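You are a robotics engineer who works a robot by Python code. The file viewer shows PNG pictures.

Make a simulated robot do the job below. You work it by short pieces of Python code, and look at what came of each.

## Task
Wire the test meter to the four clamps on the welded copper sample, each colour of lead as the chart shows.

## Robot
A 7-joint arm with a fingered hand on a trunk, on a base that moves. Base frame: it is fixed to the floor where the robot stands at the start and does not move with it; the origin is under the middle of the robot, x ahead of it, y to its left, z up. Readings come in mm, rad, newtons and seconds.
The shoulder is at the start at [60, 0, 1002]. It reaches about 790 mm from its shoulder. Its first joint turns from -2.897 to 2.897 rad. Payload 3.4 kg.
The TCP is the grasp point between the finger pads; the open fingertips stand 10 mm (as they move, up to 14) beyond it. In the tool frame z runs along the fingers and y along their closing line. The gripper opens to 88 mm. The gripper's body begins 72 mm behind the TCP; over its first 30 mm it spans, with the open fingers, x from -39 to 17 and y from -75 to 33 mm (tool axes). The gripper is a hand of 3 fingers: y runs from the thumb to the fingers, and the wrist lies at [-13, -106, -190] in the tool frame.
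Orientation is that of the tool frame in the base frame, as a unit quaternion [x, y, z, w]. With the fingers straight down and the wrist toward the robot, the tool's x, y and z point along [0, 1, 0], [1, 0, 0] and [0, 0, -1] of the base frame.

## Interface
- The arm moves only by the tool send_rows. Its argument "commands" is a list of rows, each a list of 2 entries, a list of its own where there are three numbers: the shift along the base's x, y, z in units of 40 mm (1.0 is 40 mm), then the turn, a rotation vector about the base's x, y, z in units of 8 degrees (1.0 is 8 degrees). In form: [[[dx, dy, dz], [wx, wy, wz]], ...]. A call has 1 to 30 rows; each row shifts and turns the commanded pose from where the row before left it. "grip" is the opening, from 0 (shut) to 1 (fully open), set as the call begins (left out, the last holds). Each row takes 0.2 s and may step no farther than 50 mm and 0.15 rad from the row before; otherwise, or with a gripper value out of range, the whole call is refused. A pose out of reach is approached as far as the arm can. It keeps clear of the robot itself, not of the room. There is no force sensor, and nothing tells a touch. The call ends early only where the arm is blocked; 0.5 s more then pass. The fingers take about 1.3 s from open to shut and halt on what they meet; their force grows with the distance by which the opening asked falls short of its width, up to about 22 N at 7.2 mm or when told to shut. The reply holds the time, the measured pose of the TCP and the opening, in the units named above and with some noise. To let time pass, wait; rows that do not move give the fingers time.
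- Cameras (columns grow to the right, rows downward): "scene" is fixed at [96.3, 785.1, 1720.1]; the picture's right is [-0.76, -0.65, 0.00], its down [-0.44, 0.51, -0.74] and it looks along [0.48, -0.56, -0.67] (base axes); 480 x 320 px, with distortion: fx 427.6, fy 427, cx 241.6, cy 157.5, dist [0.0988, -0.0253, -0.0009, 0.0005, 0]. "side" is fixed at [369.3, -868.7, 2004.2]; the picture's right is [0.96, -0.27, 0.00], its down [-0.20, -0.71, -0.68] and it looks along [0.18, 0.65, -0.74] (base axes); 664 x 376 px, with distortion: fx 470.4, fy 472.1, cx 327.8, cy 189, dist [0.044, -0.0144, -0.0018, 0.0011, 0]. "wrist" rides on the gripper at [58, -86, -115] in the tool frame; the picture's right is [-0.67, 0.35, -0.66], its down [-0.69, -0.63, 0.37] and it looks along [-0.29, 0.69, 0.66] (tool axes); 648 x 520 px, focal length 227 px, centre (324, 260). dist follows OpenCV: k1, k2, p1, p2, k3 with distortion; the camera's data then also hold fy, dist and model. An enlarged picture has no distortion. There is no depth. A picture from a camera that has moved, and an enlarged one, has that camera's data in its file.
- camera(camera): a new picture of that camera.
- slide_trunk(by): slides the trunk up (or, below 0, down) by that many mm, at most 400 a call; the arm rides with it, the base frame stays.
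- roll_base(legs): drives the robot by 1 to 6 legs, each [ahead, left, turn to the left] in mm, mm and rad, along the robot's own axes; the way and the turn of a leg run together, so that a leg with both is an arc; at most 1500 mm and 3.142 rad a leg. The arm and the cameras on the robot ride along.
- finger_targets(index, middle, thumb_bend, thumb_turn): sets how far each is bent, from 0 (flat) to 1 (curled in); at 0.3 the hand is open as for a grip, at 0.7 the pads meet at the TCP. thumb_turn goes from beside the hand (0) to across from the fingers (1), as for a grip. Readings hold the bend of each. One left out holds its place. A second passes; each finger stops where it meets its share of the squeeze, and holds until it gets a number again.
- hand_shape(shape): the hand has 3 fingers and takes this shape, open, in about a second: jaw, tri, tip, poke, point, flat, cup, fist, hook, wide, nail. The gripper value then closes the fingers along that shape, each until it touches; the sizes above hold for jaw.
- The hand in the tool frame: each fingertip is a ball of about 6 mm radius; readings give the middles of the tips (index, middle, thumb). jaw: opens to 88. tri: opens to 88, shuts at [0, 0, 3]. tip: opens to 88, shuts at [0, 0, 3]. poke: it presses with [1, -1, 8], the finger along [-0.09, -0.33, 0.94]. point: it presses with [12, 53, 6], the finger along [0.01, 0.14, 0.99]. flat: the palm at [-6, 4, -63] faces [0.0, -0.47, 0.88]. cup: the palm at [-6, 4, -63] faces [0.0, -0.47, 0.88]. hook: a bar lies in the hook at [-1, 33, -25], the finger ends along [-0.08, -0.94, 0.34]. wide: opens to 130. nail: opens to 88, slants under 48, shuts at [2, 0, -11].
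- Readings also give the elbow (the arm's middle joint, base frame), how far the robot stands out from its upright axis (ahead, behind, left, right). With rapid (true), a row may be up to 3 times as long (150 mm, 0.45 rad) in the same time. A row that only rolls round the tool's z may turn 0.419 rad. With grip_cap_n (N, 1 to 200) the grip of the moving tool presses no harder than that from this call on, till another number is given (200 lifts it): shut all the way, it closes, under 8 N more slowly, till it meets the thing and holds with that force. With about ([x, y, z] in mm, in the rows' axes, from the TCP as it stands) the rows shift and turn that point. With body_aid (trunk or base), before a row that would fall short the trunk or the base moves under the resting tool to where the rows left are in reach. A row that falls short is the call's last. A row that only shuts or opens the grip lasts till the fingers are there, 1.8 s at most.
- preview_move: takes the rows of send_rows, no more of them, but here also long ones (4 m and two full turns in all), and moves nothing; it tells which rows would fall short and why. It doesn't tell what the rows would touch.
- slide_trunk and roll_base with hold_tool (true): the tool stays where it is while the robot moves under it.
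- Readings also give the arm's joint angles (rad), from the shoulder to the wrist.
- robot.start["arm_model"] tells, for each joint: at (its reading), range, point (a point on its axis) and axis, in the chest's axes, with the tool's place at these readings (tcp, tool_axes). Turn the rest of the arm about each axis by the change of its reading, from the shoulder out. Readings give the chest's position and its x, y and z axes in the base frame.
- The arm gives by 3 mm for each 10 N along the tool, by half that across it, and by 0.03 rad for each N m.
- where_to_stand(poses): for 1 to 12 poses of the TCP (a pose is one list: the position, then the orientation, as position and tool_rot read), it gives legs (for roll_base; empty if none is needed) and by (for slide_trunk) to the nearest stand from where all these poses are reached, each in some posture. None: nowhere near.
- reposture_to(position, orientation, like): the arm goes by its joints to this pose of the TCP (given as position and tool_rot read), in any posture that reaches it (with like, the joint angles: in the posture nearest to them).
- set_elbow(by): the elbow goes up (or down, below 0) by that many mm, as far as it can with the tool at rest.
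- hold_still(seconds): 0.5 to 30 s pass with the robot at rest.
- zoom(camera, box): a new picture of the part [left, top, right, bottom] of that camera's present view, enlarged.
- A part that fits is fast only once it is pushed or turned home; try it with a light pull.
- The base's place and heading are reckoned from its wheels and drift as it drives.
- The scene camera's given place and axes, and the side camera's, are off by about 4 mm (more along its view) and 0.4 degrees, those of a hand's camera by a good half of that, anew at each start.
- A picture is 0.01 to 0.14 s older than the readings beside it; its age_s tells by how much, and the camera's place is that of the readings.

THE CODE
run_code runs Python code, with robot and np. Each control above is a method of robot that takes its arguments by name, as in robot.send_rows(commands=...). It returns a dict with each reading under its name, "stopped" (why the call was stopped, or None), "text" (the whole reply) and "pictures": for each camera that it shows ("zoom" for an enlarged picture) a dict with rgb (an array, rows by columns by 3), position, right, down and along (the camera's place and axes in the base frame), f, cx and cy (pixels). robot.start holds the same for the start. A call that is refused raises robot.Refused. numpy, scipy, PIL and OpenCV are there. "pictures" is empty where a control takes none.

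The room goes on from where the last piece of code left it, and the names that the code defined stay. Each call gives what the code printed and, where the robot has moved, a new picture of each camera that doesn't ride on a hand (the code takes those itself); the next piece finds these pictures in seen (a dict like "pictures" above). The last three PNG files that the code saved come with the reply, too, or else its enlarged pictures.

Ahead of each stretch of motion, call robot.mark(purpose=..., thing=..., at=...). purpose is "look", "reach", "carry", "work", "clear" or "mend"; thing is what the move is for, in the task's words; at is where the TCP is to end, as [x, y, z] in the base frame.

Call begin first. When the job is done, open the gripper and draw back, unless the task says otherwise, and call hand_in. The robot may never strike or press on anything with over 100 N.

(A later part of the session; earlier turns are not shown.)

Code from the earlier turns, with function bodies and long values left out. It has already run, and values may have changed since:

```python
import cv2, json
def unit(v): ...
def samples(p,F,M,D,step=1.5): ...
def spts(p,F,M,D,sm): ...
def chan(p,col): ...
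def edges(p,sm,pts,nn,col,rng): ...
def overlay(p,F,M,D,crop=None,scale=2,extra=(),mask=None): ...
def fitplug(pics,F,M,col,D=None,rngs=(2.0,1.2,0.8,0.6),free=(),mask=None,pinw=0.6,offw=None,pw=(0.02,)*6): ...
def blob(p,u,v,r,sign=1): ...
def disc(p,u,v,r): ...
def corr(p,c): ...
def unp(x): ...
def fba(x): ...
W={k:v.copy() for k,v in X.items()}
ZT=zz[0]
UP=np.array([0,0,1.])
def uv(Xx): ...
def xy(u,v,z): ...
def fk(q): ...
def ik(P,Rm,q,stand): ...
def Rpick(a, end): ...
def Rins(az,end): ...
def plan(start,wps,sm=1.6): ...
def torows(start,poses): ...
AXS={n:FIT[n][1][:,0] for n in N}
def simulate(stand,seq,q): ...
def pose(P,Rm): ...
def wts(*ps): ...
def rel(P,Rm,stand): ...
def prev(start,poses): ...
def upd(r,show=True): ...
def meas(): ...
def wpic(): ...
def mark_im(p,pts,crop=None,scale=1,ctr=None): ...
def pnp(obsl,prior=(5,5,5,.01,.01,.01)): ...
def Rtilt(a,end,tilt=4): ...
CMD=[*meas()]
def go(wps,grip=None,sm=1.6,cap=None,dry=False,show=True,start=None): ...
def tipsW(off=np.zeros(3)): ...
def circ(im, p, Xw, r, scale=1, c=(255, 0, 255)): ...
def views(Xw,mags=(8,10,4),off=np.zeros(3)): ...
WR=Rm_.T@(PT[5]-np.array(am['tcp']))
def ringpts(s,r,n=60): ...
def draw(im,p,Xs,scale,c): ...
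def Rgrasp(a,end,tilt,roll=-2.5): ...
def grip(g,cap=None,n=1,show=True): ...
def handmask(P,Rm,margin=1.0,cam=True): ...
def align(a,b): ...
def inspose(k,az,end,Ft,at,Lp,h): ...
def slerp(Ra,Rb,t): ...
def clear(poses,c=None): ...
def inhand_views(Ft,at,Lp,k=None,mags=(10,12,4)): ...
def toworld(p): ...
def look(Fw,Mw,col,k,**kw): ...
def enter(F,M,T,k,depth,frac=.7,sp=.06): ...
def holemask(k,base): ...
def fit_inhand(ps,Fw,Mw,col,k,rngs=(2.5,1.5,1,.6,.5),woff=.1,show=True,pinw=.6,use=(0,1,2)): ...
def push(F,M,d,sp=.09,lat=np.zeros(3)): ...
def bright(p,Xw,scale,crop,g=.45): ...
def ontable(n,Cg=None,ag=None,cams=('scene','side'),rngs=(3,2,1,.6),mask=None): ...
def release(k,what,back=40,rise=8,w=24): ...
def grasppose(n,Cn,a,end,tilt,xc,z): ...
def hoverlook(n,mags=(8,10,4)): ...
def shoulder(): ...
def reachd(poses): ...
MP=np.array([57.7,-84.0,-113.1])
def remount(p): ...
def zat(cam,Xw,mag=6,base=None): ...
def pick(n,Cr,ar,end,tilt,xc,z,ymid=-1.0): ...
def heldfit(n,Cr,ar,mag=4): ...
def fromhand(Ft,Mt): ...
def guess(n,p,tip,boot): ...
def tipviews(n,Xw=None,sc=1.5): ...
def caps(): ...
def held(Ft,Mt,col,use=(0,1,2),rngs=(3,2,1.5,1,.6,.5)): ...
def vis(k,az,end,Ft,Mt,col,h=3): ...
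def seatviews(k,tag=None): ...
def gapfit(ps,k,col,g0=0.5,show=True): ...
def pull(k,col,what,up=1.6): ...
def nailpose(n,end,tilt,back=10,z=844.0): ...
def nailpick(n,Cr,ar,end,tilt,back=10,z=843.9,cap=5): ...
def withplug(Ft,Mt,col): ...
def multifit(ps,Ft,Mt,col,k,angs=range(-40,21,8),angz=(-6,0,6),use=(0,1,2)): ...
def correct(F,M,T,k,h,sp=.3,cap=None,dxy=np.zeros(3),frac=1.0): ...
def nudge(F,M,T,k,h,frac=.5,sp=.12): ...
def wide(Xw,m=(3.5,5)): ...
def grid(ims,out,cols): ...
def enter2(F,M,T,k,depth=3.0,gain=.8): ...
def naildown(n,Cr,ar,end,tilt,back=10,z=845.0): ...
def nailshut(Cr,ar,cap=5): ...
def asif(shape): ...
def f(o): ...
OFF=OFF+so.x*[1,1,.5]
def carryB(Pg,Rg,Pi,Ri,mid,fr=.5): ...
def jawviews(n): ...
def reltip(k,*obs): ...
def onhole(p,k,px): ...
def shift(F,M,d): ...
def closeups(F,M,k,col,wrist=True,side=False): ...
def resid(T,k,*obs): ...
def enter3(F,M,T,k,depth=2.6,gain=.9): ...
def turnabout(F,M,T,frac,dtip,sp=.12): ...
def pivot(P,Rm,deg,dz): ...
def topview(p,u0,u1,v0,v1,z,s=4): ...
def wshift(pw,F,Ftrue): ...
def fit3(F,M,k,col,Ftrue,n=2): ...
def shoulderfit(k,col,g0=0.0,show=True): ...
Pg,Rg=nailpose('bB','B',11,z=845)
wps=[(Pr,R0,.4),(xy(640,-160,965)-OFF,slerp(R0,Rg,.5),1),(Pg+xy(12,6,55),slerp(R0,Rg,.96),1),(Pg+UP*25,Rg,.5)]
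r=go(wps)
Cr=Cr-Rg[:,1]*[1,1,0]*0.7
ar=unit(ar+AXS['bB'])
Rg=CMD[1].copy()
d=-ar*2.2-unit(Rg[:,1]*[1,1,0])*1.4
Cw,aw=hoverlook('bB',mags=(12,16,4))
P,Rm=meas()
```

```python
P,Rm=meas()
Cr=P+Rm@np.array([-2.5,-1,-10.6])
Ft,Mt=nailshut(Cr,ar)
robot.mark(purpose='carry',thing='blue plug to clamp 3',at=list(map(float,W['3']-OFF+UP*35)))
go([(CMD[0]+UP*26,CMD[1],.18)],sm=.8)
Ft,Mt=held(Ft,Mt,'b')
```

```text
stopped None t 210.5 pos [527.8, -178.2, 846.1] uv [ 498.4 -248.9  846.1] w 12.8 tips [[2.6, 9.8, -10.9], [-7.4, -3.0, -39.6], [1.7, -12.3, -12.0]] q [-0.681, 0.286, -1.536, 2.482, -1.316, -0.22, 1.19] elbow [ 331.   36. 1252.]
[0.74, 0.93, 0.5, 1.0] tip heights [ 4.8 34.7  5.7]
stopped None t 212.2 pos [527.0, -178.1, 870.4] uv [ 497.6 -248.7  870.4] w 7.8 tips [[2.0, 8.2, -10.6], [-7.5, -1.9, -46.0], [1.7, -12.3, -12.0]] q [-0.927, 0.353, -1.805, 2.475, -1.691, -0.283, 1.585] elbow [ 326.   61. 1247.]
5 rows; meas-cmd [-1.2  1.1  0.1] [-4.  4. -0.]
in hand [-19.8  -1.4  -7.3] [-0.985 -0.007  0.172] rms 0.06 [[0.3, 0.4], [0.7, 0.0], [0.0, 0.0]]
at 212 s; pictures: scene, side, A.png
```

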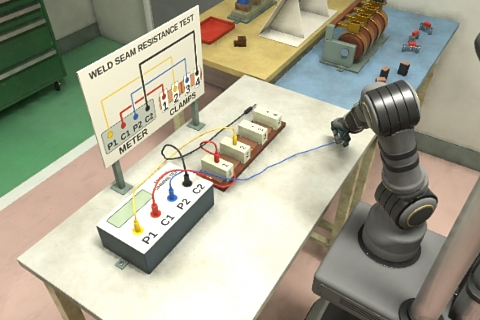

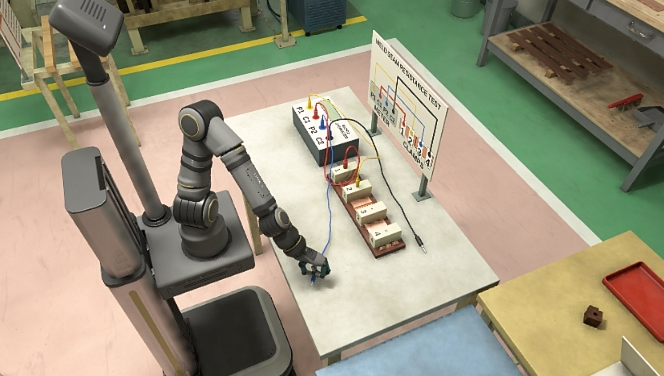

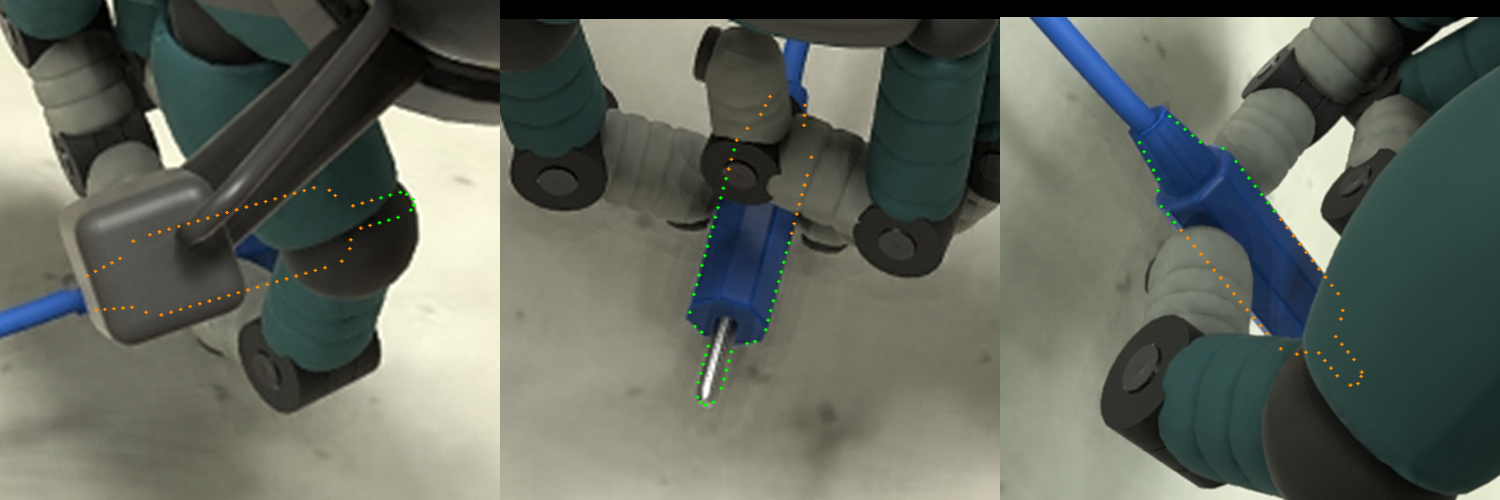

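```python
Mt_s=align(Mt[:,0],unit([-0.992,0.005,0.125]))@Mt; Ft_s=np.array([-19.8,-0.5,-9.0])
for az in (45,50,55,60,65,70):
    Pi,Ri=inspose('3',az,'B',Ft_s,Mt_s[:,0],13.5,-13.5);print(az,vis('3',az,'B',Ft_s,Mt_s,'b'),reachd([(Pi,Ri)]),clear([(Pi,Ri)]))
Pi,Ri=inspose('3',60,'B',Ft_s,Mt_s[:,0],13.5,9)
Rg=CMD[1].copy();Pg=CMD[0].copy()
wps=[(Pg+xy(25,8,45),slerp(Rg,Ri,.08),.6),(xy(650,-195,985)-OFF,slerp(Rg,Ri,.55),.9),(Pi+xy(-8,-8,20),Ri,.9),(Pi,Ri,.3)]
ps_=plan(CMD,wps);print(len(ps_),reachd(ps_));print(clear(ps_,withplug(Ft,Mt,'b')))
for P,Rm in ps_: print(uv(P+OFF).round(0),'tail',uv(-Rm@Mt[:,0]).round(2),'wrist',uv(P+OFF+Rm@WR).round(0),'cam',uv(P+OFF+Rm@MP).round(0))
go(wps,dry=True)
```

```text
45 111001 000110 000000 [348.] {'3': [7], '4': [8]}
50 111101 000110 000000 [362.] {'3': [7], '4': [7]}
55 111101 000110 000000 [377.] {'3': [7], '4': [6]}
60 111111 001110 000000 [393.] {'3': [7], '4': [3]}
65 111111 011110 000000 [410.] {'3': [6], '4': [0]}
70 111111 111110 000000 [428.] {'3': [5], '4': [-1]}
18 [262. 275. 292. 308. 324. 339. 353. 365. 376. 380. 380. 380. 381. 383.
 386. 389. 390. 391.]
{'3': 9, '4': 23}
[ 498. -252.  877.] tail [0.58 0.81 0.  ] wrist [ 420. -173. 1065.] cam [ 471. -140.  978.]
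[ 508. -249.  897.] tail [0.58 0.81 0.06] wrist [ 425. -179. 1086.] cam [ 479. -142. 1001.]
[ 523. -244.  916.] tail [0.57 0.81 0.14] wrist [ 431. -187. 1105.] cam [ 489. -144. 1026.]
[ 543. -236.  928.] tail [0.55 0.79 0.25] wrist [ 439. -198. 1116.] cam [ 501. -148. 1045.]
[ 563. -228.  939.] tail [0.53 0.77 0.36] wrist [ 448. -210. 1123.] cam [ 513. -153. 1061.]
[ 583. -220.  950.] tail [0.5  0.73 0.47] wrist [ 457. -221. 1127.] cam [ 525. -158. 1076.]
[ 604. -213.  961.] tail [0.46 0.68 0.57] wrist [ 466. -232. 1128.] cam [ 537. -163. 1088.]
[ 624. -205.  971.] tail [0.42 0.62 0.67] wrist [ 477. -241. 1127.] cam [ 549. -169. 1099.]
[ 644. -197.  981.] tail [0.37 0.55 0.75] wrist [ 487. -249. 1122.] cam [ 561. -174. 1107.]
[ 660. -186.  984.] tail [0.32 0.47 0.83] wrist [ 495. -253. 1109.] cam [ 569. -177. 1105.]
[ 673. -175.  982.] tail [0.26 0.38 0.89] wrist [ 501. -255. 1089.] cam [ 574. -178. 1098.]
[ 686. -163.  980.] tail [0.2  0.29 0.94] wrist [ 508. -254. 1067.] cam [ 580. -178. 1089.]
[ 699. -152.  979.] tail [0.14 0.19 0.97] wrist [ 517. -251. 1045.] cam [ 587. -178. 1078.]
[ 713. -140.  977.] tail [0.08 0.09 0.99] wrist [ 528. -246. 1021.] cam [ 594. -177. 1066.]
[ 725. -129.  975.] tail [ 0.02 -0.    1.  ] wrist [ 539. -239.  997.] cam [ 602. -174. 1052.]
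[ 734. -121.  968.] tail [-0.01 -0.05  1.  ] wrist [ 547. -232.  980.] cam [ 609. -170. 1040.]
[ 738. -117.  958.] tail [-0.01 -0.05  1.  ] wrist [ 551. -228.  970.] cam [ 613. -166. 1030.]
[ 739. -116.  955.] tail [-0.01 -0.05  1.  ] wrist [ 552. -227.  966.] cam [ 614. -165. 1026.]
18 rows; every row is in reach
fingertips at the last pose, as now bent (base frame): [[757.0, -19.0, 957.0], [733.0, -49.0, 952.0], [736.0, -13.0, 956.0]]
at 212 s; pictures: scene, side
```

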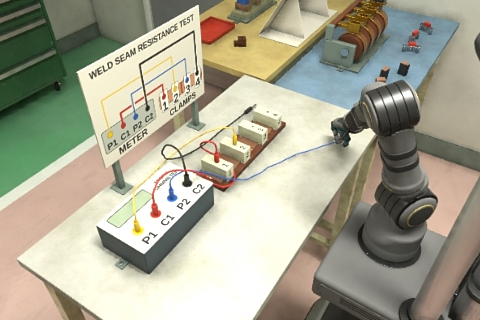

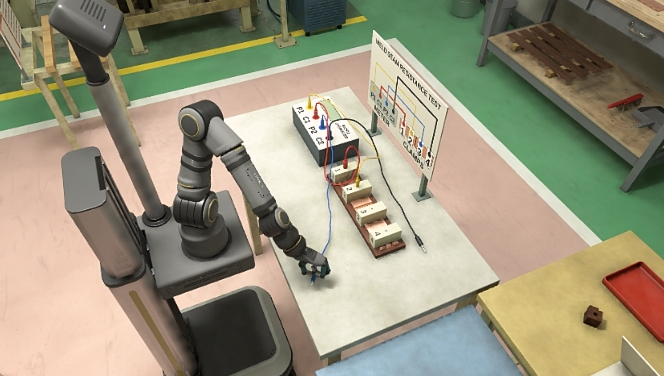

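```python
Pi,Ri=inspose('3',55,'B',Ft_s,Mt_s[:,0],13.5,9)
wps=[(Pg+xy(25,8,45),slerp(Rg,Ri,.08),.6),(xy(650,-195,985)-OFF,slerp(Rg,Ri,.55),.9),(Pi+xy(-8,-8,20),Ri,.9),(Pi,Ri,.3)]
robot.mark(purpose='carry',thing='blue plug to clamp 3',at=list(map(float,Pi)))
r=go(wps,grip=0.0,cap=8)
Fw,Mw=fromhand(Ft_s,Mt_s)
F,M,T=look(Fw,Mw,'b','3',use=(0,1),rngs=(3.5,2.5,1.5,1,.6,.5))
```

```text
stopped None t 216.2 pos [752.4, -9.4, 954.0] uv [ 744.  -112.5  954. ] w 6.8 tips [[3.0, 8.2, -10.2], [-6.9, -3.1, -47.5], [2.0, -13.9, -10.6]] q [0.042, 0.696, -0.688, 1.976, -0.874, -1.419, 2.211] elbow [ 437.  -13. 1182.]
18 rows; meas-cmd [-0.6  0.3 -0. ] [-2. -2. -2.]
tip-hole uv [ 1.91 -1.21  9.19] face [ 1.6  -0.75 22.68] lean deg u,v [ 1.3 -1.9] rms 0.07 off [-0.  0.] in tool [-19.6   1.9  -8.7] [-0.993  0.041  0.111]
at 216 s; pictures: scene, side, A.png
```

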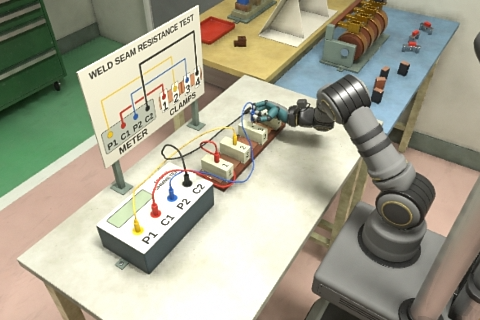

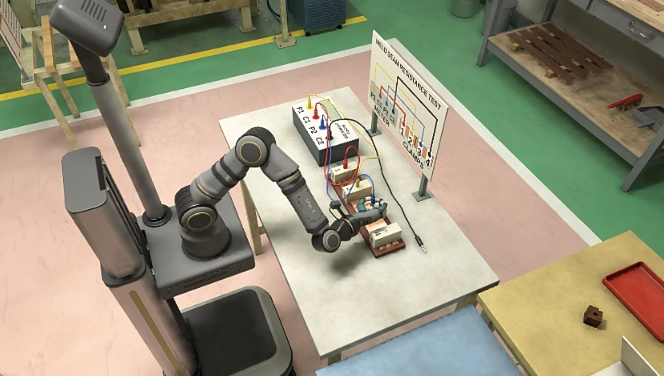

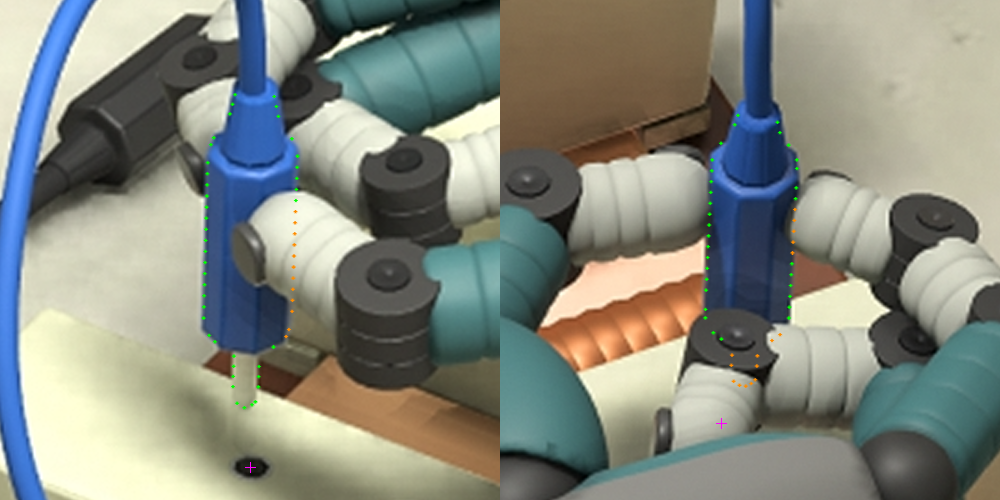

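```python
F,M=nudge(F,M,T,'3',2.6,frac=.7)
F,M,T=fit3(F,M,'3','b',np.array([-19.3,-2.2,-8.0]),3)
```

```text
stopped None t 217.3 pos [749.7, -8.8, 946.5] uv [ 741.4 -111.5  946.5] w 6.8 tips [[3.0, 8.2, -10.2], [-6.9, -3.1, -47.5], [2.0, -13.9, -10.6]] q [0.047, 0.707, -0.679, 1.979, -0.88, -1.415, 2.227] elbow [ 440.  -13. 1178.]
3 rows; meas-cmd [-1.9  0.7 -1.1] [-7.  4. -2.]
tip-hole uv [0.41 0.87 2.28] face [ 0.34  0.87 15.78] lean deg u,v [0.3 0. ] rms 0.06 off [1.8 0.6] in tool [-18.7   3.2  -7.6] [-0.991  0.036  0.126]
tip-hole uv [0.4  0.89 2.27] face [ 0.33  0.88 15.77] lean deg u,v [0.3 0.1] rms 0.06 off [ 0.9 -0.6] in tool [-18.7   3.1  -7.6] [-0.991  0.036  0.126]
tip-hole uv [0.41 0.9  2.28] face [ 0.34  0.88 15.78] lean deg u,v [0.3 0.1] rms 0.06 off [ 0.9 -0.6] in tool [-18.7   3.2  -7.6] [-0.991  0.035  0.127]
at 217 s; pictures: scene, side, A.png
```

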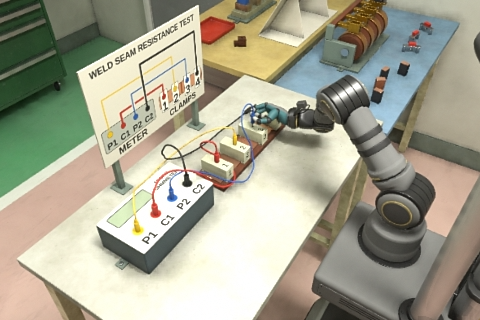

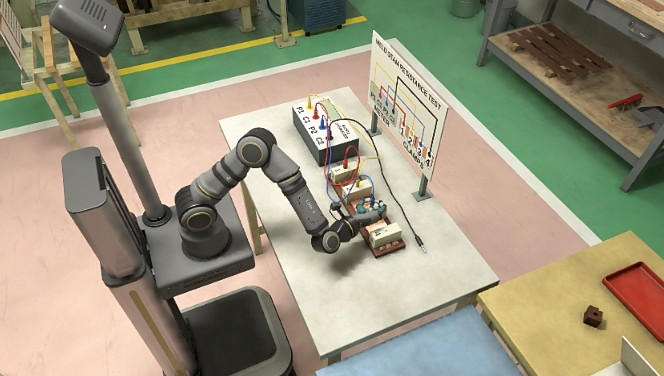

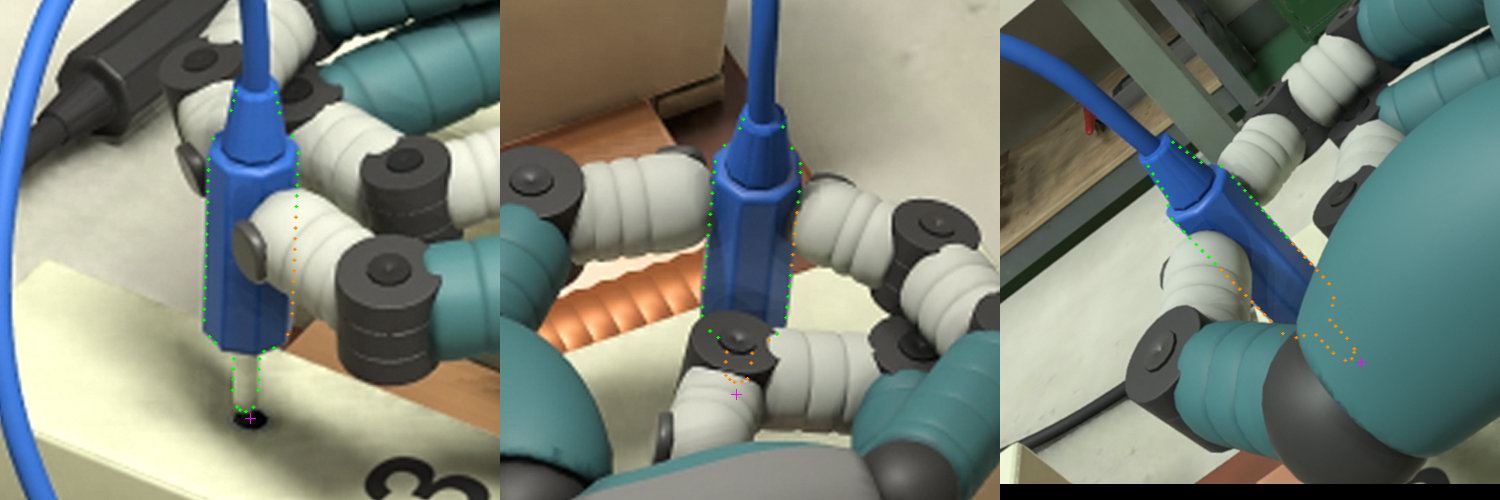

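```python
robot.mark(purpose='work',thing='push blue plug into clamp 3',at=list(map(float,CMD[0]-UP*17)))
F,M=enter3(F,M,T,'3',depth=2.6,gain=.8)
F,M,T=fit3(F,M,'3','b',np.array([-19.3,-2.2,-8.0]),2)
```

```text
stopped None t 218.4 pos [753.0, -8.7, 941.4] uv [ 744.7 -111.9  941.4] w 6.8 tips [[3.0, 8.2, -10.2], [-6.9, -3.1, -47.5], [2.0, -13.9, -10.6]] q [0.051, 0.717, -0.674, 1.977, -0.873, -1.419, 2.222] elbow [ 440.  -17. 1179.]
meas-cmd [ 1.6  1.5 -1.3]
tip-hole uv [ 0.36  0.09 -1.6 ] face [ 0.38  0.47 11.9 ] lean deg u,v [-0.1 -1.6] rms 0.05 off [ 0.9 -1.8] in tool [-17.8   0.5  -9.6] [-0.994  0.048  0.098]
tip-hole uv [ 0.34  0.1  -1.61] face [ 0.38  0.48 11.88] lean deg u,v [-0.2 -1.6] rms 0.05 off [-0.2 -2.7] in tool [-17.8   0.5  -9.6] [-0.994  0.047  0.097]
at 218 s; pictures: scene, side, A.png
```

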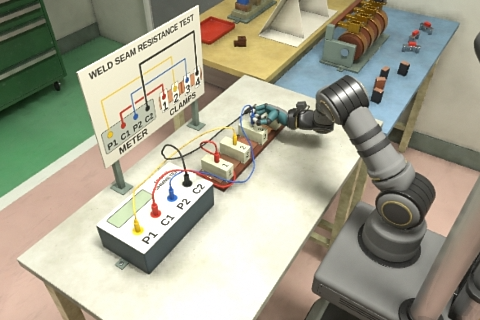

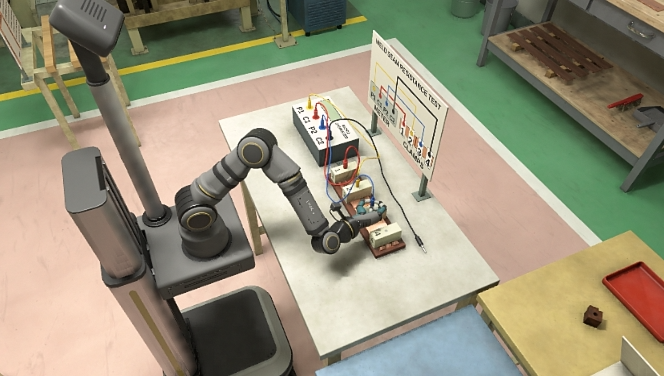

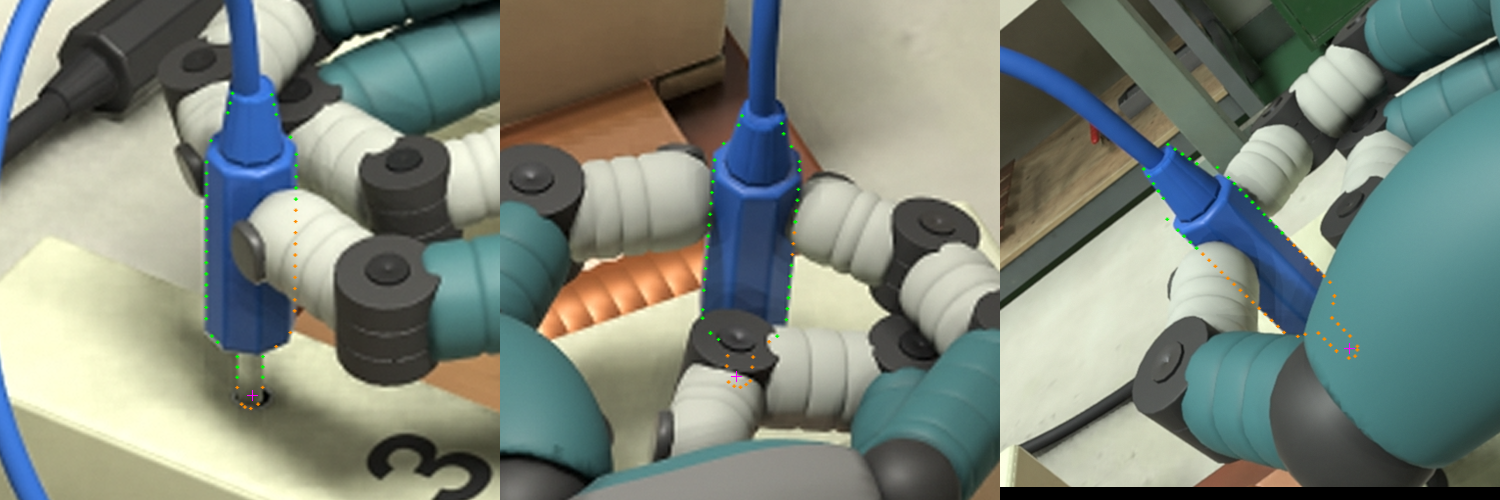

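```python
P1=CMD[0]-UP*4+xy(-.4,-.9,0)
Pp,Rp=pivot(P1,CMD[1],2.5,13.3)
robot.mark(purpose='work',thing='push blue plug into clamp 3',at=list(map(float,Pp)))
go([(P1,CMD[1],.08),(Pp,Rp,.08)],grip=0.0,cap=14,sm=.7)
F,M,pq0=shoulderfit('3','b')
```

```text
stopped None t 220.0 pos [750.9, -9.9, 926.4] uv [ 742.4 -112.8  926.4] w 5.9 tips [[3.0, 8.2, -10.2], [-6.7, -2.6, -49.4], [2.8, -10.9, -12.6]] q [0.037, 0.763, -0.693, 1.97, -0.859, -1.428, 2.199] elbow [ 447.  -13. 1171.]
6 rows; meas-cmd [-0.1  1.4  1.4] [ 2. -3. -3.]
3 shoulder [-0.02 -0.19  0.02] lean [1.3 1.3] rms 0.07
at 220 s; pictures: scene, side, A.png
```

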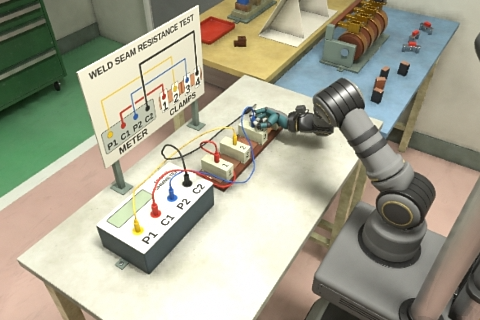

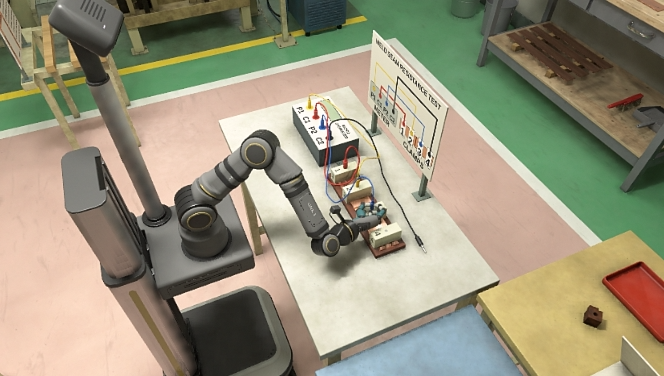

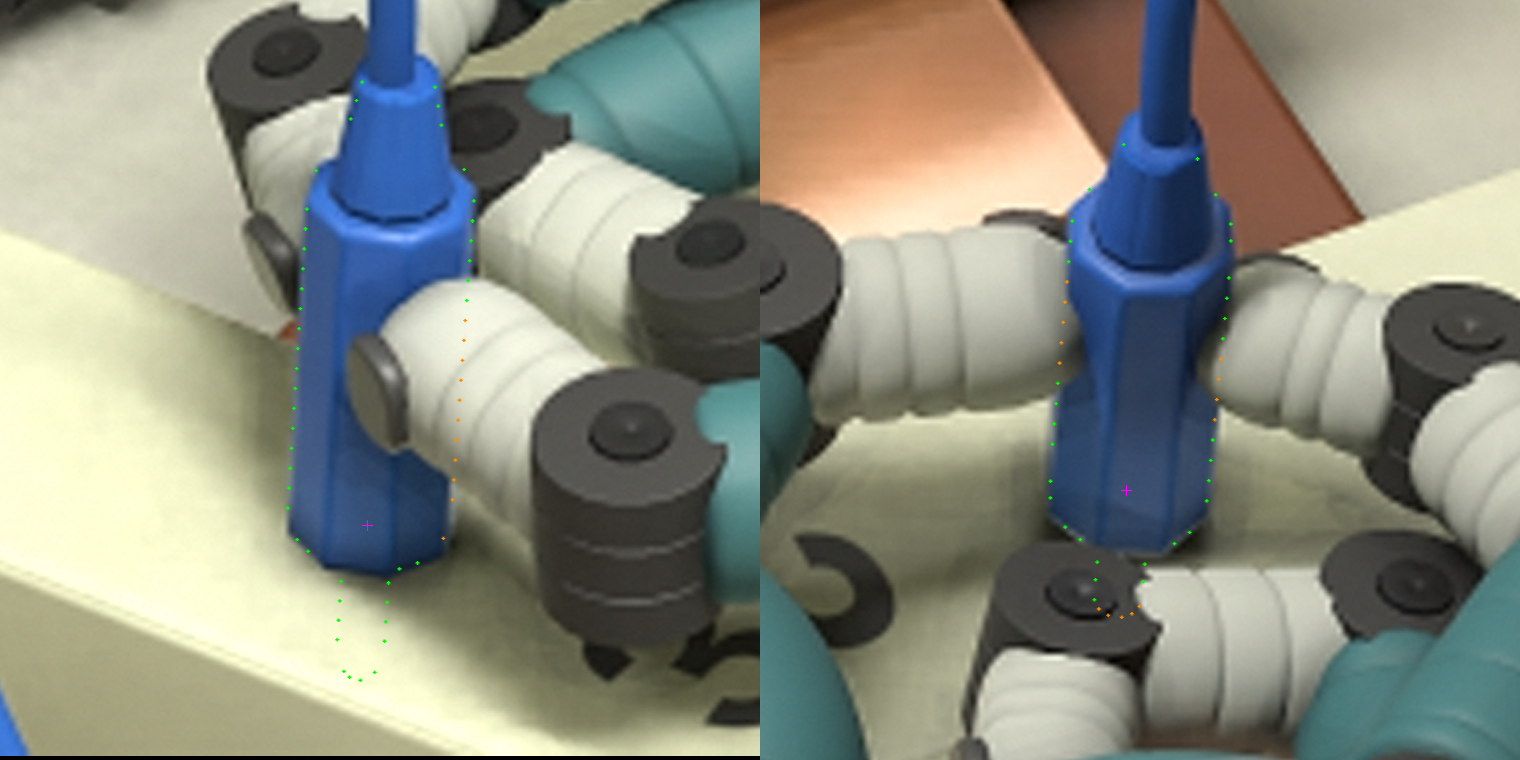

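```python
Pp=CMD[0]-UP*1.6+xy(.6,.6,0)
robot.mark(purpose='work',thing='push blue plug into clamp 3',at=list(map(float,Pp)))
go([(Pp,CMD[1],.06)],sm=.6)
F,M,pq0=shoulderfit('3','b')
```

```text
stopped None t 220.6 pos [751.3, -9.5, 925.9] uv [ 742.9 -112.4  925.9] w 5.9 tips [[3.0, 8.2, -10.2], [-6.7, -2.6, -49.4], [2.8, -10.9, -12.6]] q [0.037, 0.766, -0.691, 1.969, -0.857, -1.426, 2.196] elbow [ 447.  -13. 1171.]
2 rows; meas-cmd [-0.2  1.2  2.5] [-2. -2. -3.]
3 shoulder [ 0.14 -0.3  -0.41] lean [-0.   1.1] rms 0.07
at 221 s; pictures: scene, side, A.png
```

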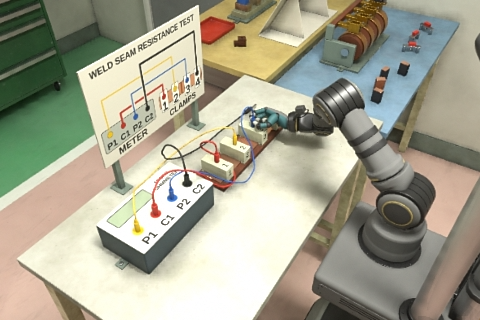

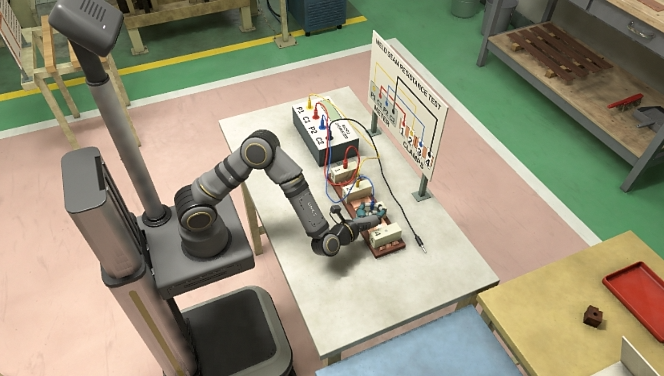

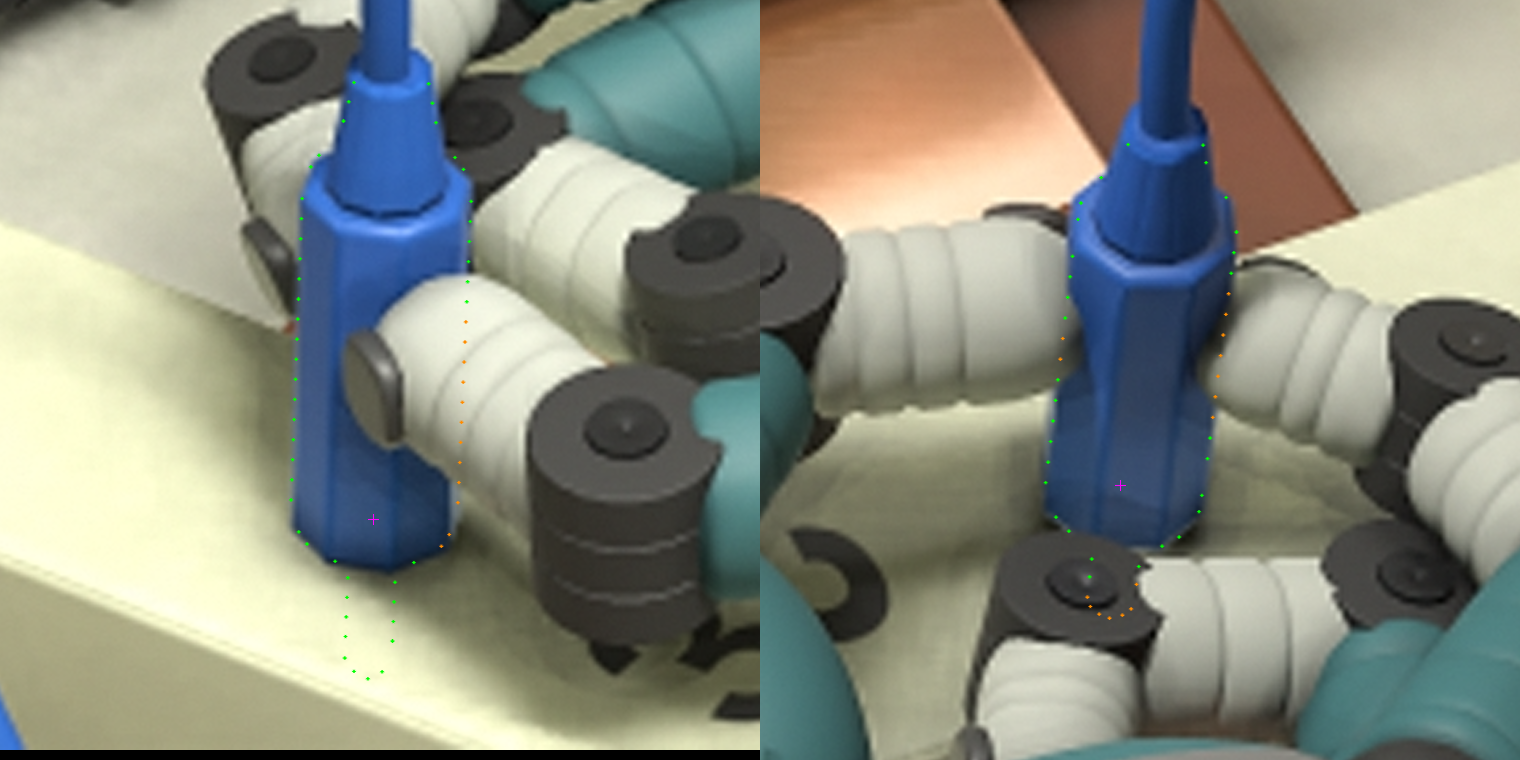

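```python
_=pull('3','b','blue plug in clamp 3',up=3.3)
F,M,pq1=shoulderfit('3','b')
```

```text
stopped None t 221.4 pos [751.3, -8.7, 928.2] uv [ 743.  -111.7  928.2] w 6.0 tips [[3.0, 8.2, -10.2], [-6.7, -2.6, -49.4], [2.8, -10.9, -12.6]] q [0.035, 0.756, -0.693, 1.974, -0.866, -1.419, 2.201] elbow [ 448.  -13. 1172.]
3 rows; meas-cmd [-0.2  2.  -1. ] [-1.  2. -3.]
3 shoulder [ 0.15 -0.33 -0.46] lean [0.1 0.4] rms 0.08
3 shoulder [ 0.14 -0.22 -0.3 ] lean [0.  0.5] rms 0.07
at 221 s; pictures: scene, side, A.png
```

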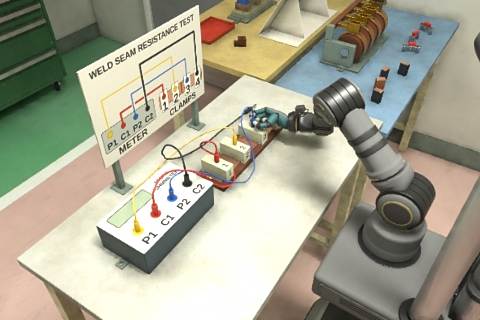

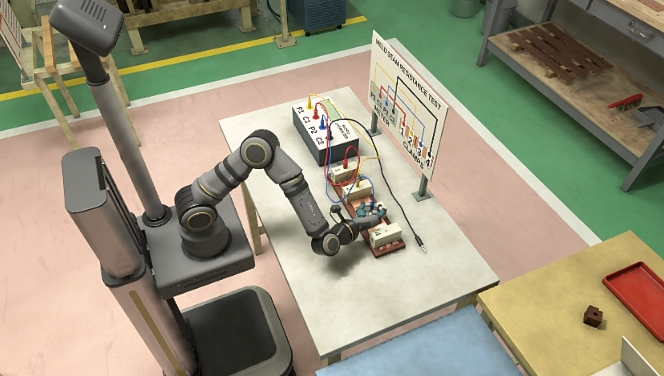

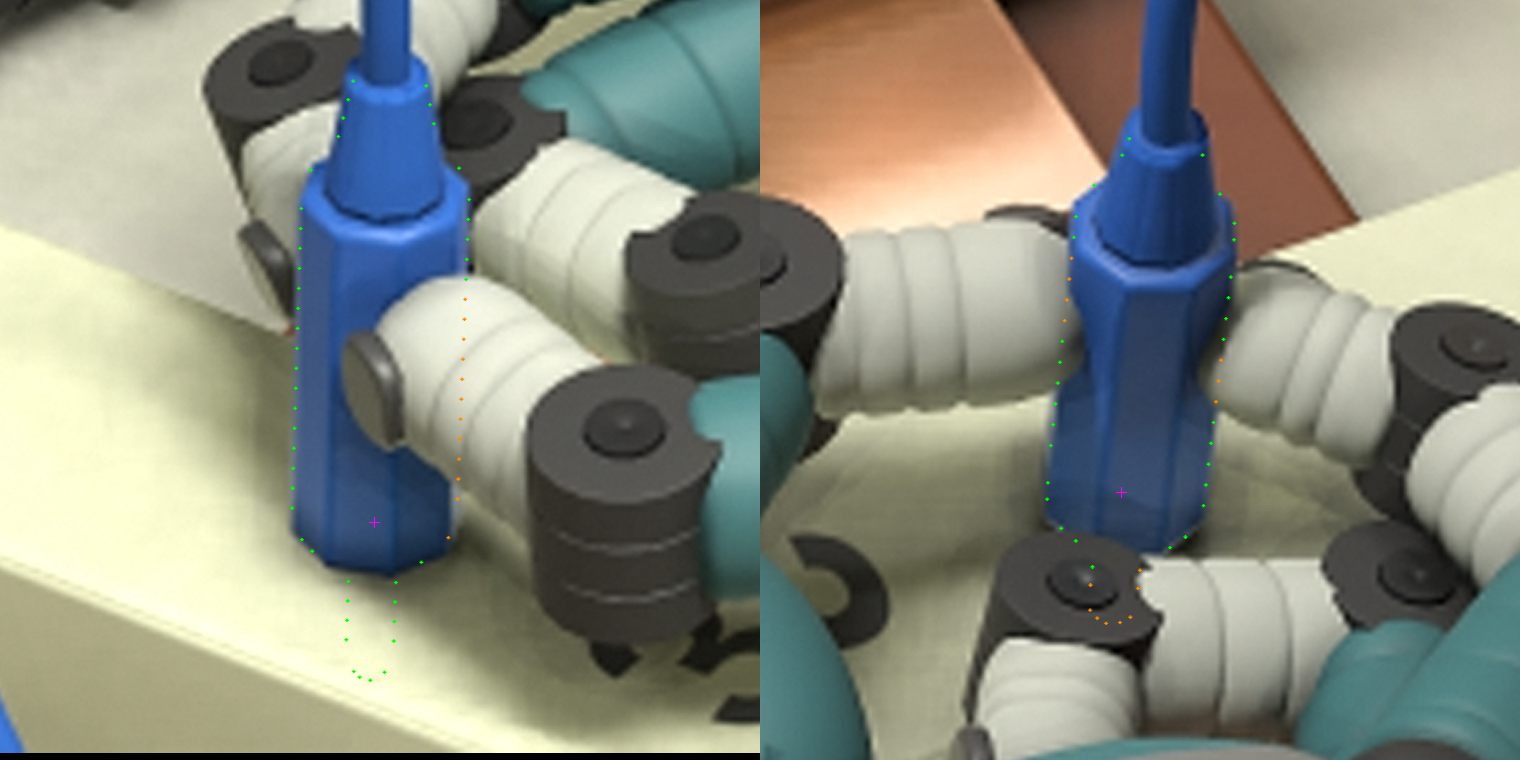

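```python
tgt=CMD[0]+UP*1.4
robot.mark(purpose='work',thing='light pull on blue plug in clamp 3',at=list(map(float,tgt)))
go([(tgt,CMD[1],.08)],sm=.7)
F,M,pq1=shoulderfit('3','b')
Cn,Mk,ims=ontable('kB',rngs=(8,6,4,3,2,1,.6))
grid(ims,'B.png',2)
```

```text
stopped None t 222.0 pos [751.8, -9.6, 929.6] uv [ 743.4 -112.6  929.6] w 6.0 tips [[3.0, 8.2, -10.2], [-7.0, -2.3, -50.3], [2.3, -12.1, -11.3]] q [0.035, 0.752, -0.695, 1.97, -0.869, -1.415, 2.206] elbow [ 448.  -14. 1172.]
2 rows; meas-cmd [ 0.3  1.1 -1. ] [-2.  7. -4.]
3 shoulder [ 0.16 -0.15 -0.24] lean [0.2 0.5] rms 0.07
kB centre [ 827.8 -261.9  859.6] moved [-2.6 15.9  1.4] axis [-0.061 -0.997 -0.05 ] e1 [ 0.15 -0.06  0.99] rms 0.10
at 222 s; pictures: scene, side, A.png, B.png
```

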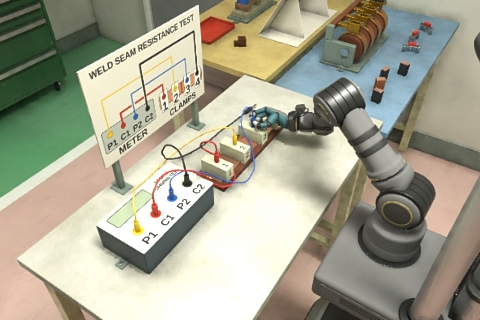

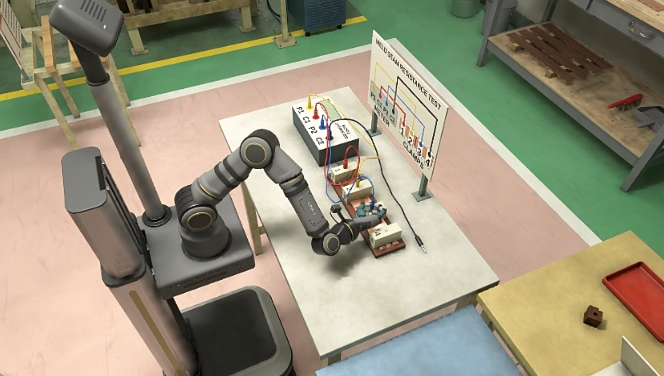

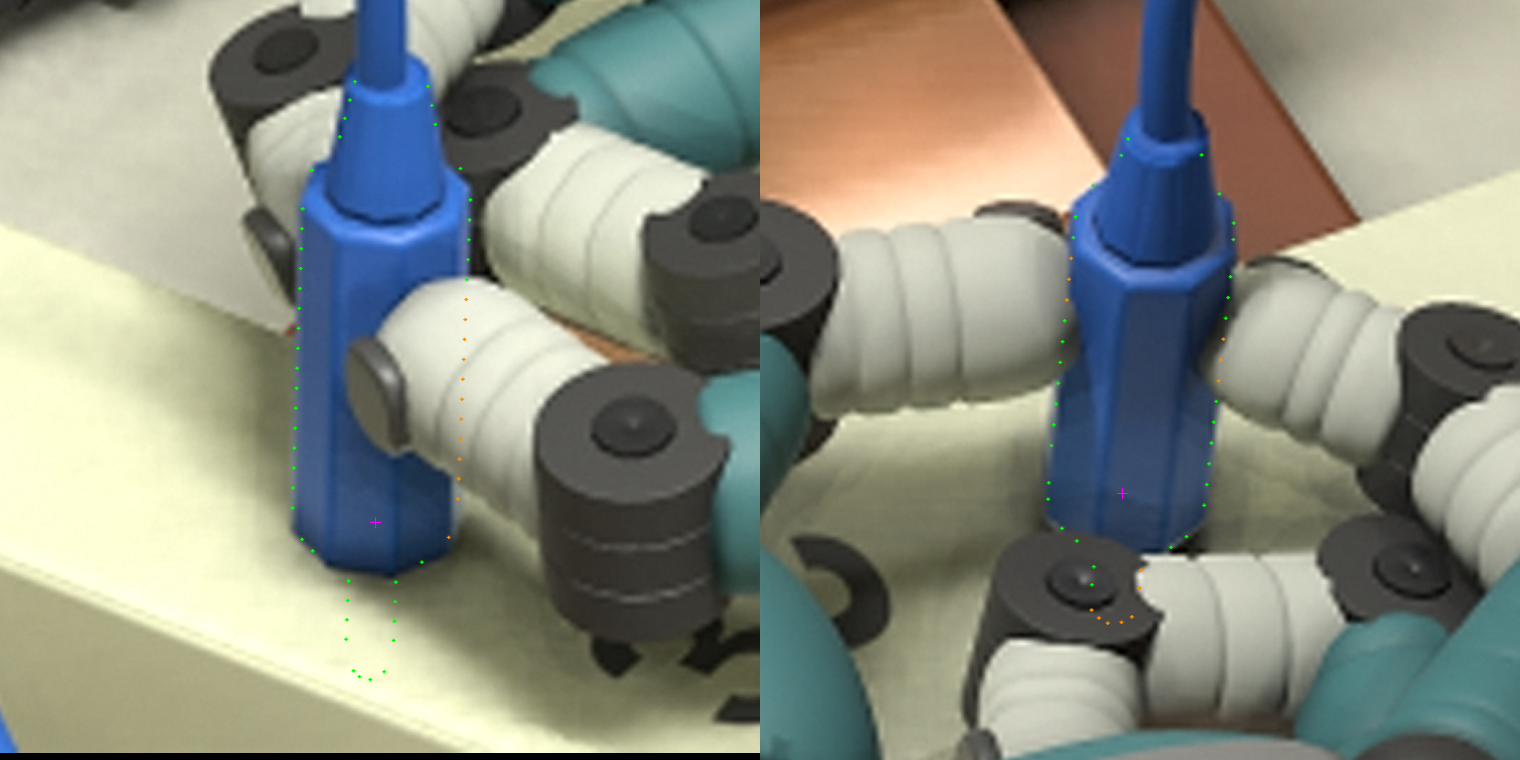

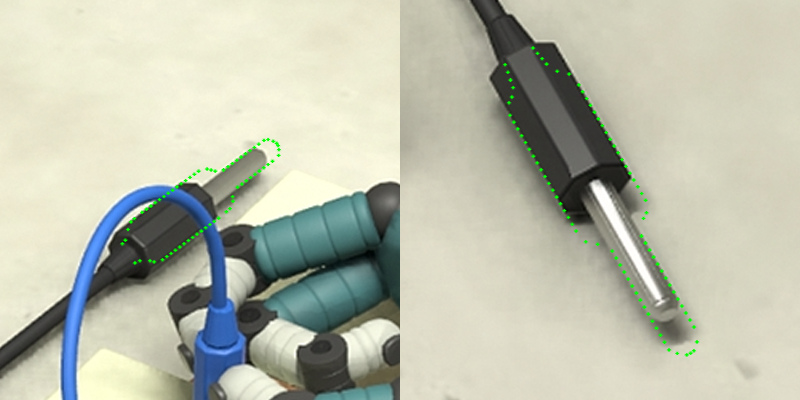

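```python
Cn,Mk,ims=ontable('kB',Cg=Cn+xy(0,8,0),ag=xy(-.07,-1,0),rngs=(4,3,2,1,.6))
W['kB']=Cn;AXS['kB']=unit(Mk[:,0]*[1,1,0])
p1=robot.zoom(camera='side',box=[300,130,450,270])['pictures']['zoom']
p2=robot.zoom(camera='scene',box=[150,85,310,195])['pictures']['zoom']
grid(ims,'A.png',2)
grid([cv2.resize(p1['rgb'],None,fx=1.9,fy=1.9,interpolation=cv2.INTER_CUBIC),cv2.resize(p2['rgb'],None,fx=2,fy=2,interpolation=cv2.INTER_CUBIC)],'B.png',2)
Rg=Rgrasp(AXS['kB'],'B',1,-2.5);Pg=W['kB']-OFF-Rg@np.array([-6,-1,3]);Pg[2]=860
print(uv(Pg+OFF).round(1),reachd([(Pg,Rg),(Pg+UP*25,Rg)]))
```

```text
kB centre [ 828.7 -254.3  858.7] moved [-1.6 23.5  0.5] axis [-0.087 -0.996  0.006] e1 [-0.23  0.03  0.97] rms 0.10
[ 830.1 -248.4  860.5] [538. 541.]
at 222 s; pictures: A.png, B.png
```

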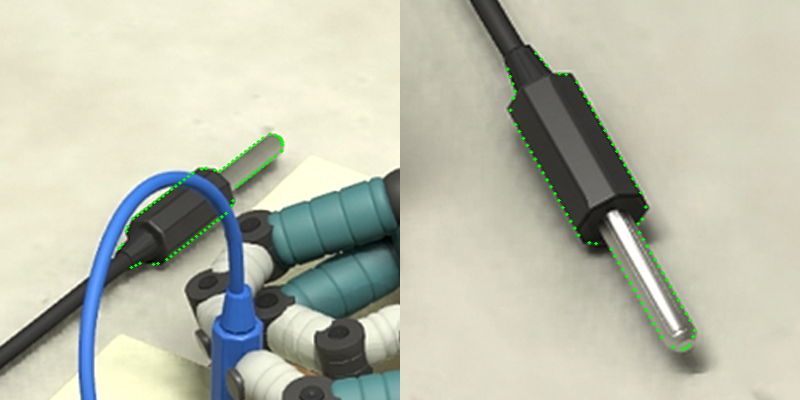

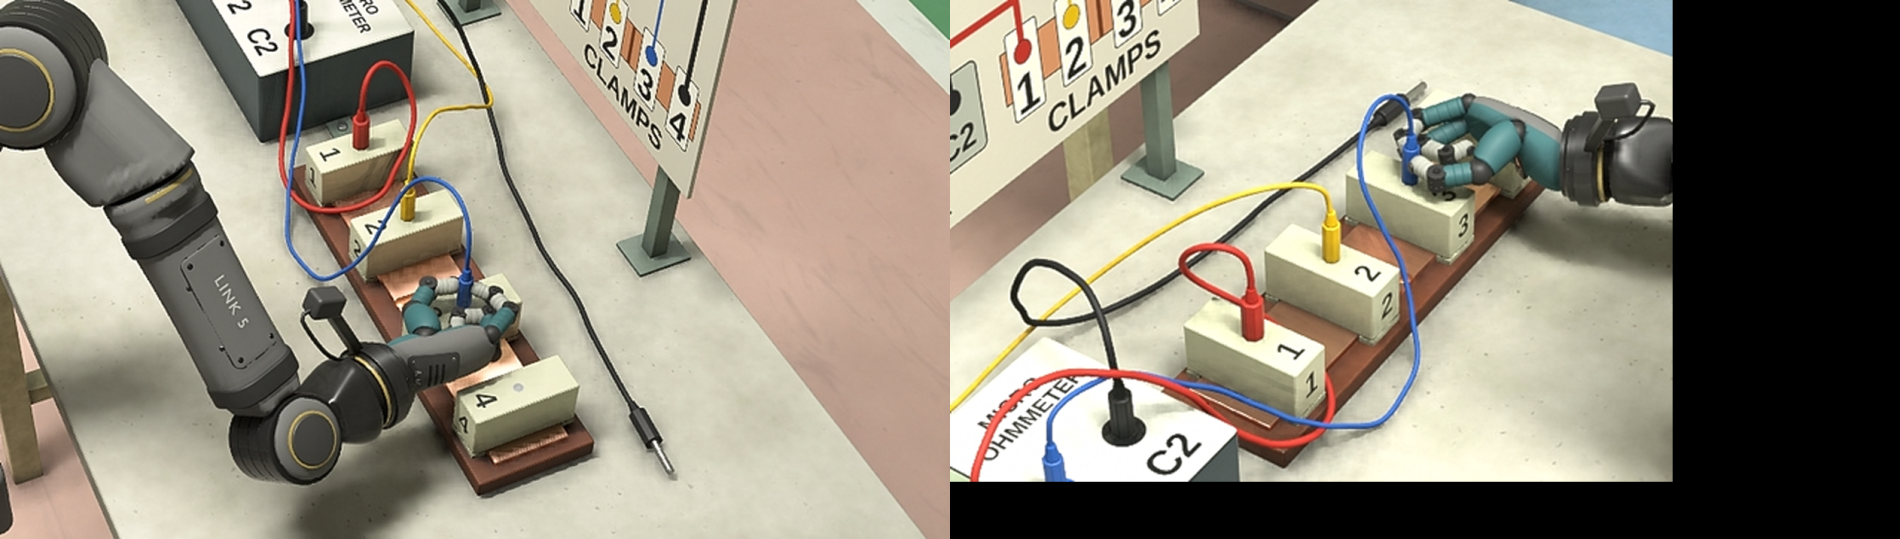

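```python
def linedist(poses,c,k='3',z1=1030):
    out=[]
    for P,Rm in poses:
        Cw=P+OFF+c[:,:3]@Rm.T;d=np.sqrt(((Cw-W[k])[:,:2]**2).sum(1)+np.maximum(0,Cw[:,2]-z1)**2)-c[:,3]-5;out.append(d.min())
    return np.round(out).astype(int)
R0=CMD[1].copy();P0=CMD[0].copy()
Pr=P0-unit(R0[:,2]*[1,1,0])*32+UP*14
m2=xy(800,-248,950)-OFF;Rm2=slerp(R0,Rg,.8)
wps=[(Pr,R0,.4),(xy(745,-205,965)-OFF,slerp(R0,Rg,.3),.9),(m2,Rm2,1)]
ps_=plan(CMD,wps);c=np.vstack([caps(),[58,-93,-122,22]])
print(len(ps_),reachd(ps_));print(clear(ps_));print(linedist(ps_,c))
for P,Rm in ps_: print(uv(P+OFF).round(0),'z',uv(Rm[:,2]).round(2),'wrist',uv(P+OFF+Rm@WR).round(0),'cam',uv(P+OFF+Rm@MP).round(0))
go(wps,dry=True)
ps2=plan((m2,Rm2),[(Pg+UP*45+xy(-4,0,0),slerp(R0,Rg,.97),.7),(Pg+UP*25,Rg,.5),(Pg,Rg,.3)]);print(reachd(ps2),clear(ps2),linedist(ps2,c))
```

```text
13 [375. 376. 382. 400. 421. 441. 460. 476. 490. 504. 517. 527. 530.]
{'3': 13, '4': [6, 11, 18, 26, 36, 45, 49, 48, 45, 43, 41, 40, 40]}
[-2  9 23 33 43 55 66 72 80 89 81 72 69]
[ 736. -121.  933.] z [ 0.56  0.81 -0.16] wrist [ 541. -216.  954.] cam [ 610. -158. 1011.]
[ 728. -132.  939.] z [ 0.56  0.81 -0.16] wrist [ 533. -227.  960.] cam [ 602. -170. 1017.]
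[ 723. -146.  946.] z [ 0.55  0.81 -0.19] wrist [ 529. -242.  972.] cam [ 599. -182. 1026.]
[ 728. -163.  951.] z [ 0.52  0.8  -0.28] wrist [ 538. -261.  993.] cam [ 607. -194. 1038.]
[ 735. -179.  957.] z [ 0.48  0.78 -0.39] wrist [ 550. -278. 1015.] cam [ 618. -205. 1051.]
[ 741. -195.  962.] z [ 0.44  0.75 -0.49] wrist [ 562. -293. 1038.] cam [ 629. -214. 1062.]
[ 749. -208.  964.] z [ 0.4   0.7  -0.59] wrist [ 577. -302. 1057.] cam [ 641. -218. 1070.]
[ 759. -216.  961.] z [ 0.35  0.64 -0.69] wrist [ 594. -304. 1072.] cam [ 655. -217. 1072.]
[ 769. -224.  959.] z [ 0.29  0.56 -0.77] wrist [ 612. -303. 1086.] cam [ 669. -215. 1073.]
[ 779. -231.  956.] z [ 0.24  0.47 -0.85] wrist [ 629. -300. 1099.] cam [ 683. -212. 1073.]
[ 788. -239.  953.] z [ 0.19  0.37 -0.91] wrist [ 647. -295. 1109.] cam [ 696. -209. 1070.]
[ 797. -246.  951.] z [ 0.15  0.28 -0.95] wrist [ 663. -289. 1117.] cam [ 708. -206. 1067.]
[ 800. -248.  950.] z [ 0.14  0.24 -0.96] wrist [ 668. -286. 1119.] cam [ 712. -205. 1066.]
13 rows; every row is in reach
fingertips at the last pose, as now bent (base frame): [[838.0, -130.0, 959.0], [824.0, -150.0, 994.0], [818.0, -130.0, 958.0]]
[531. 534. 538. 540. 541. 540. 539. 538.] {'table': 12, '4': 11} [65 52 39 32 29 28 28 28]
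at 222 s; pictures: scene, side
```

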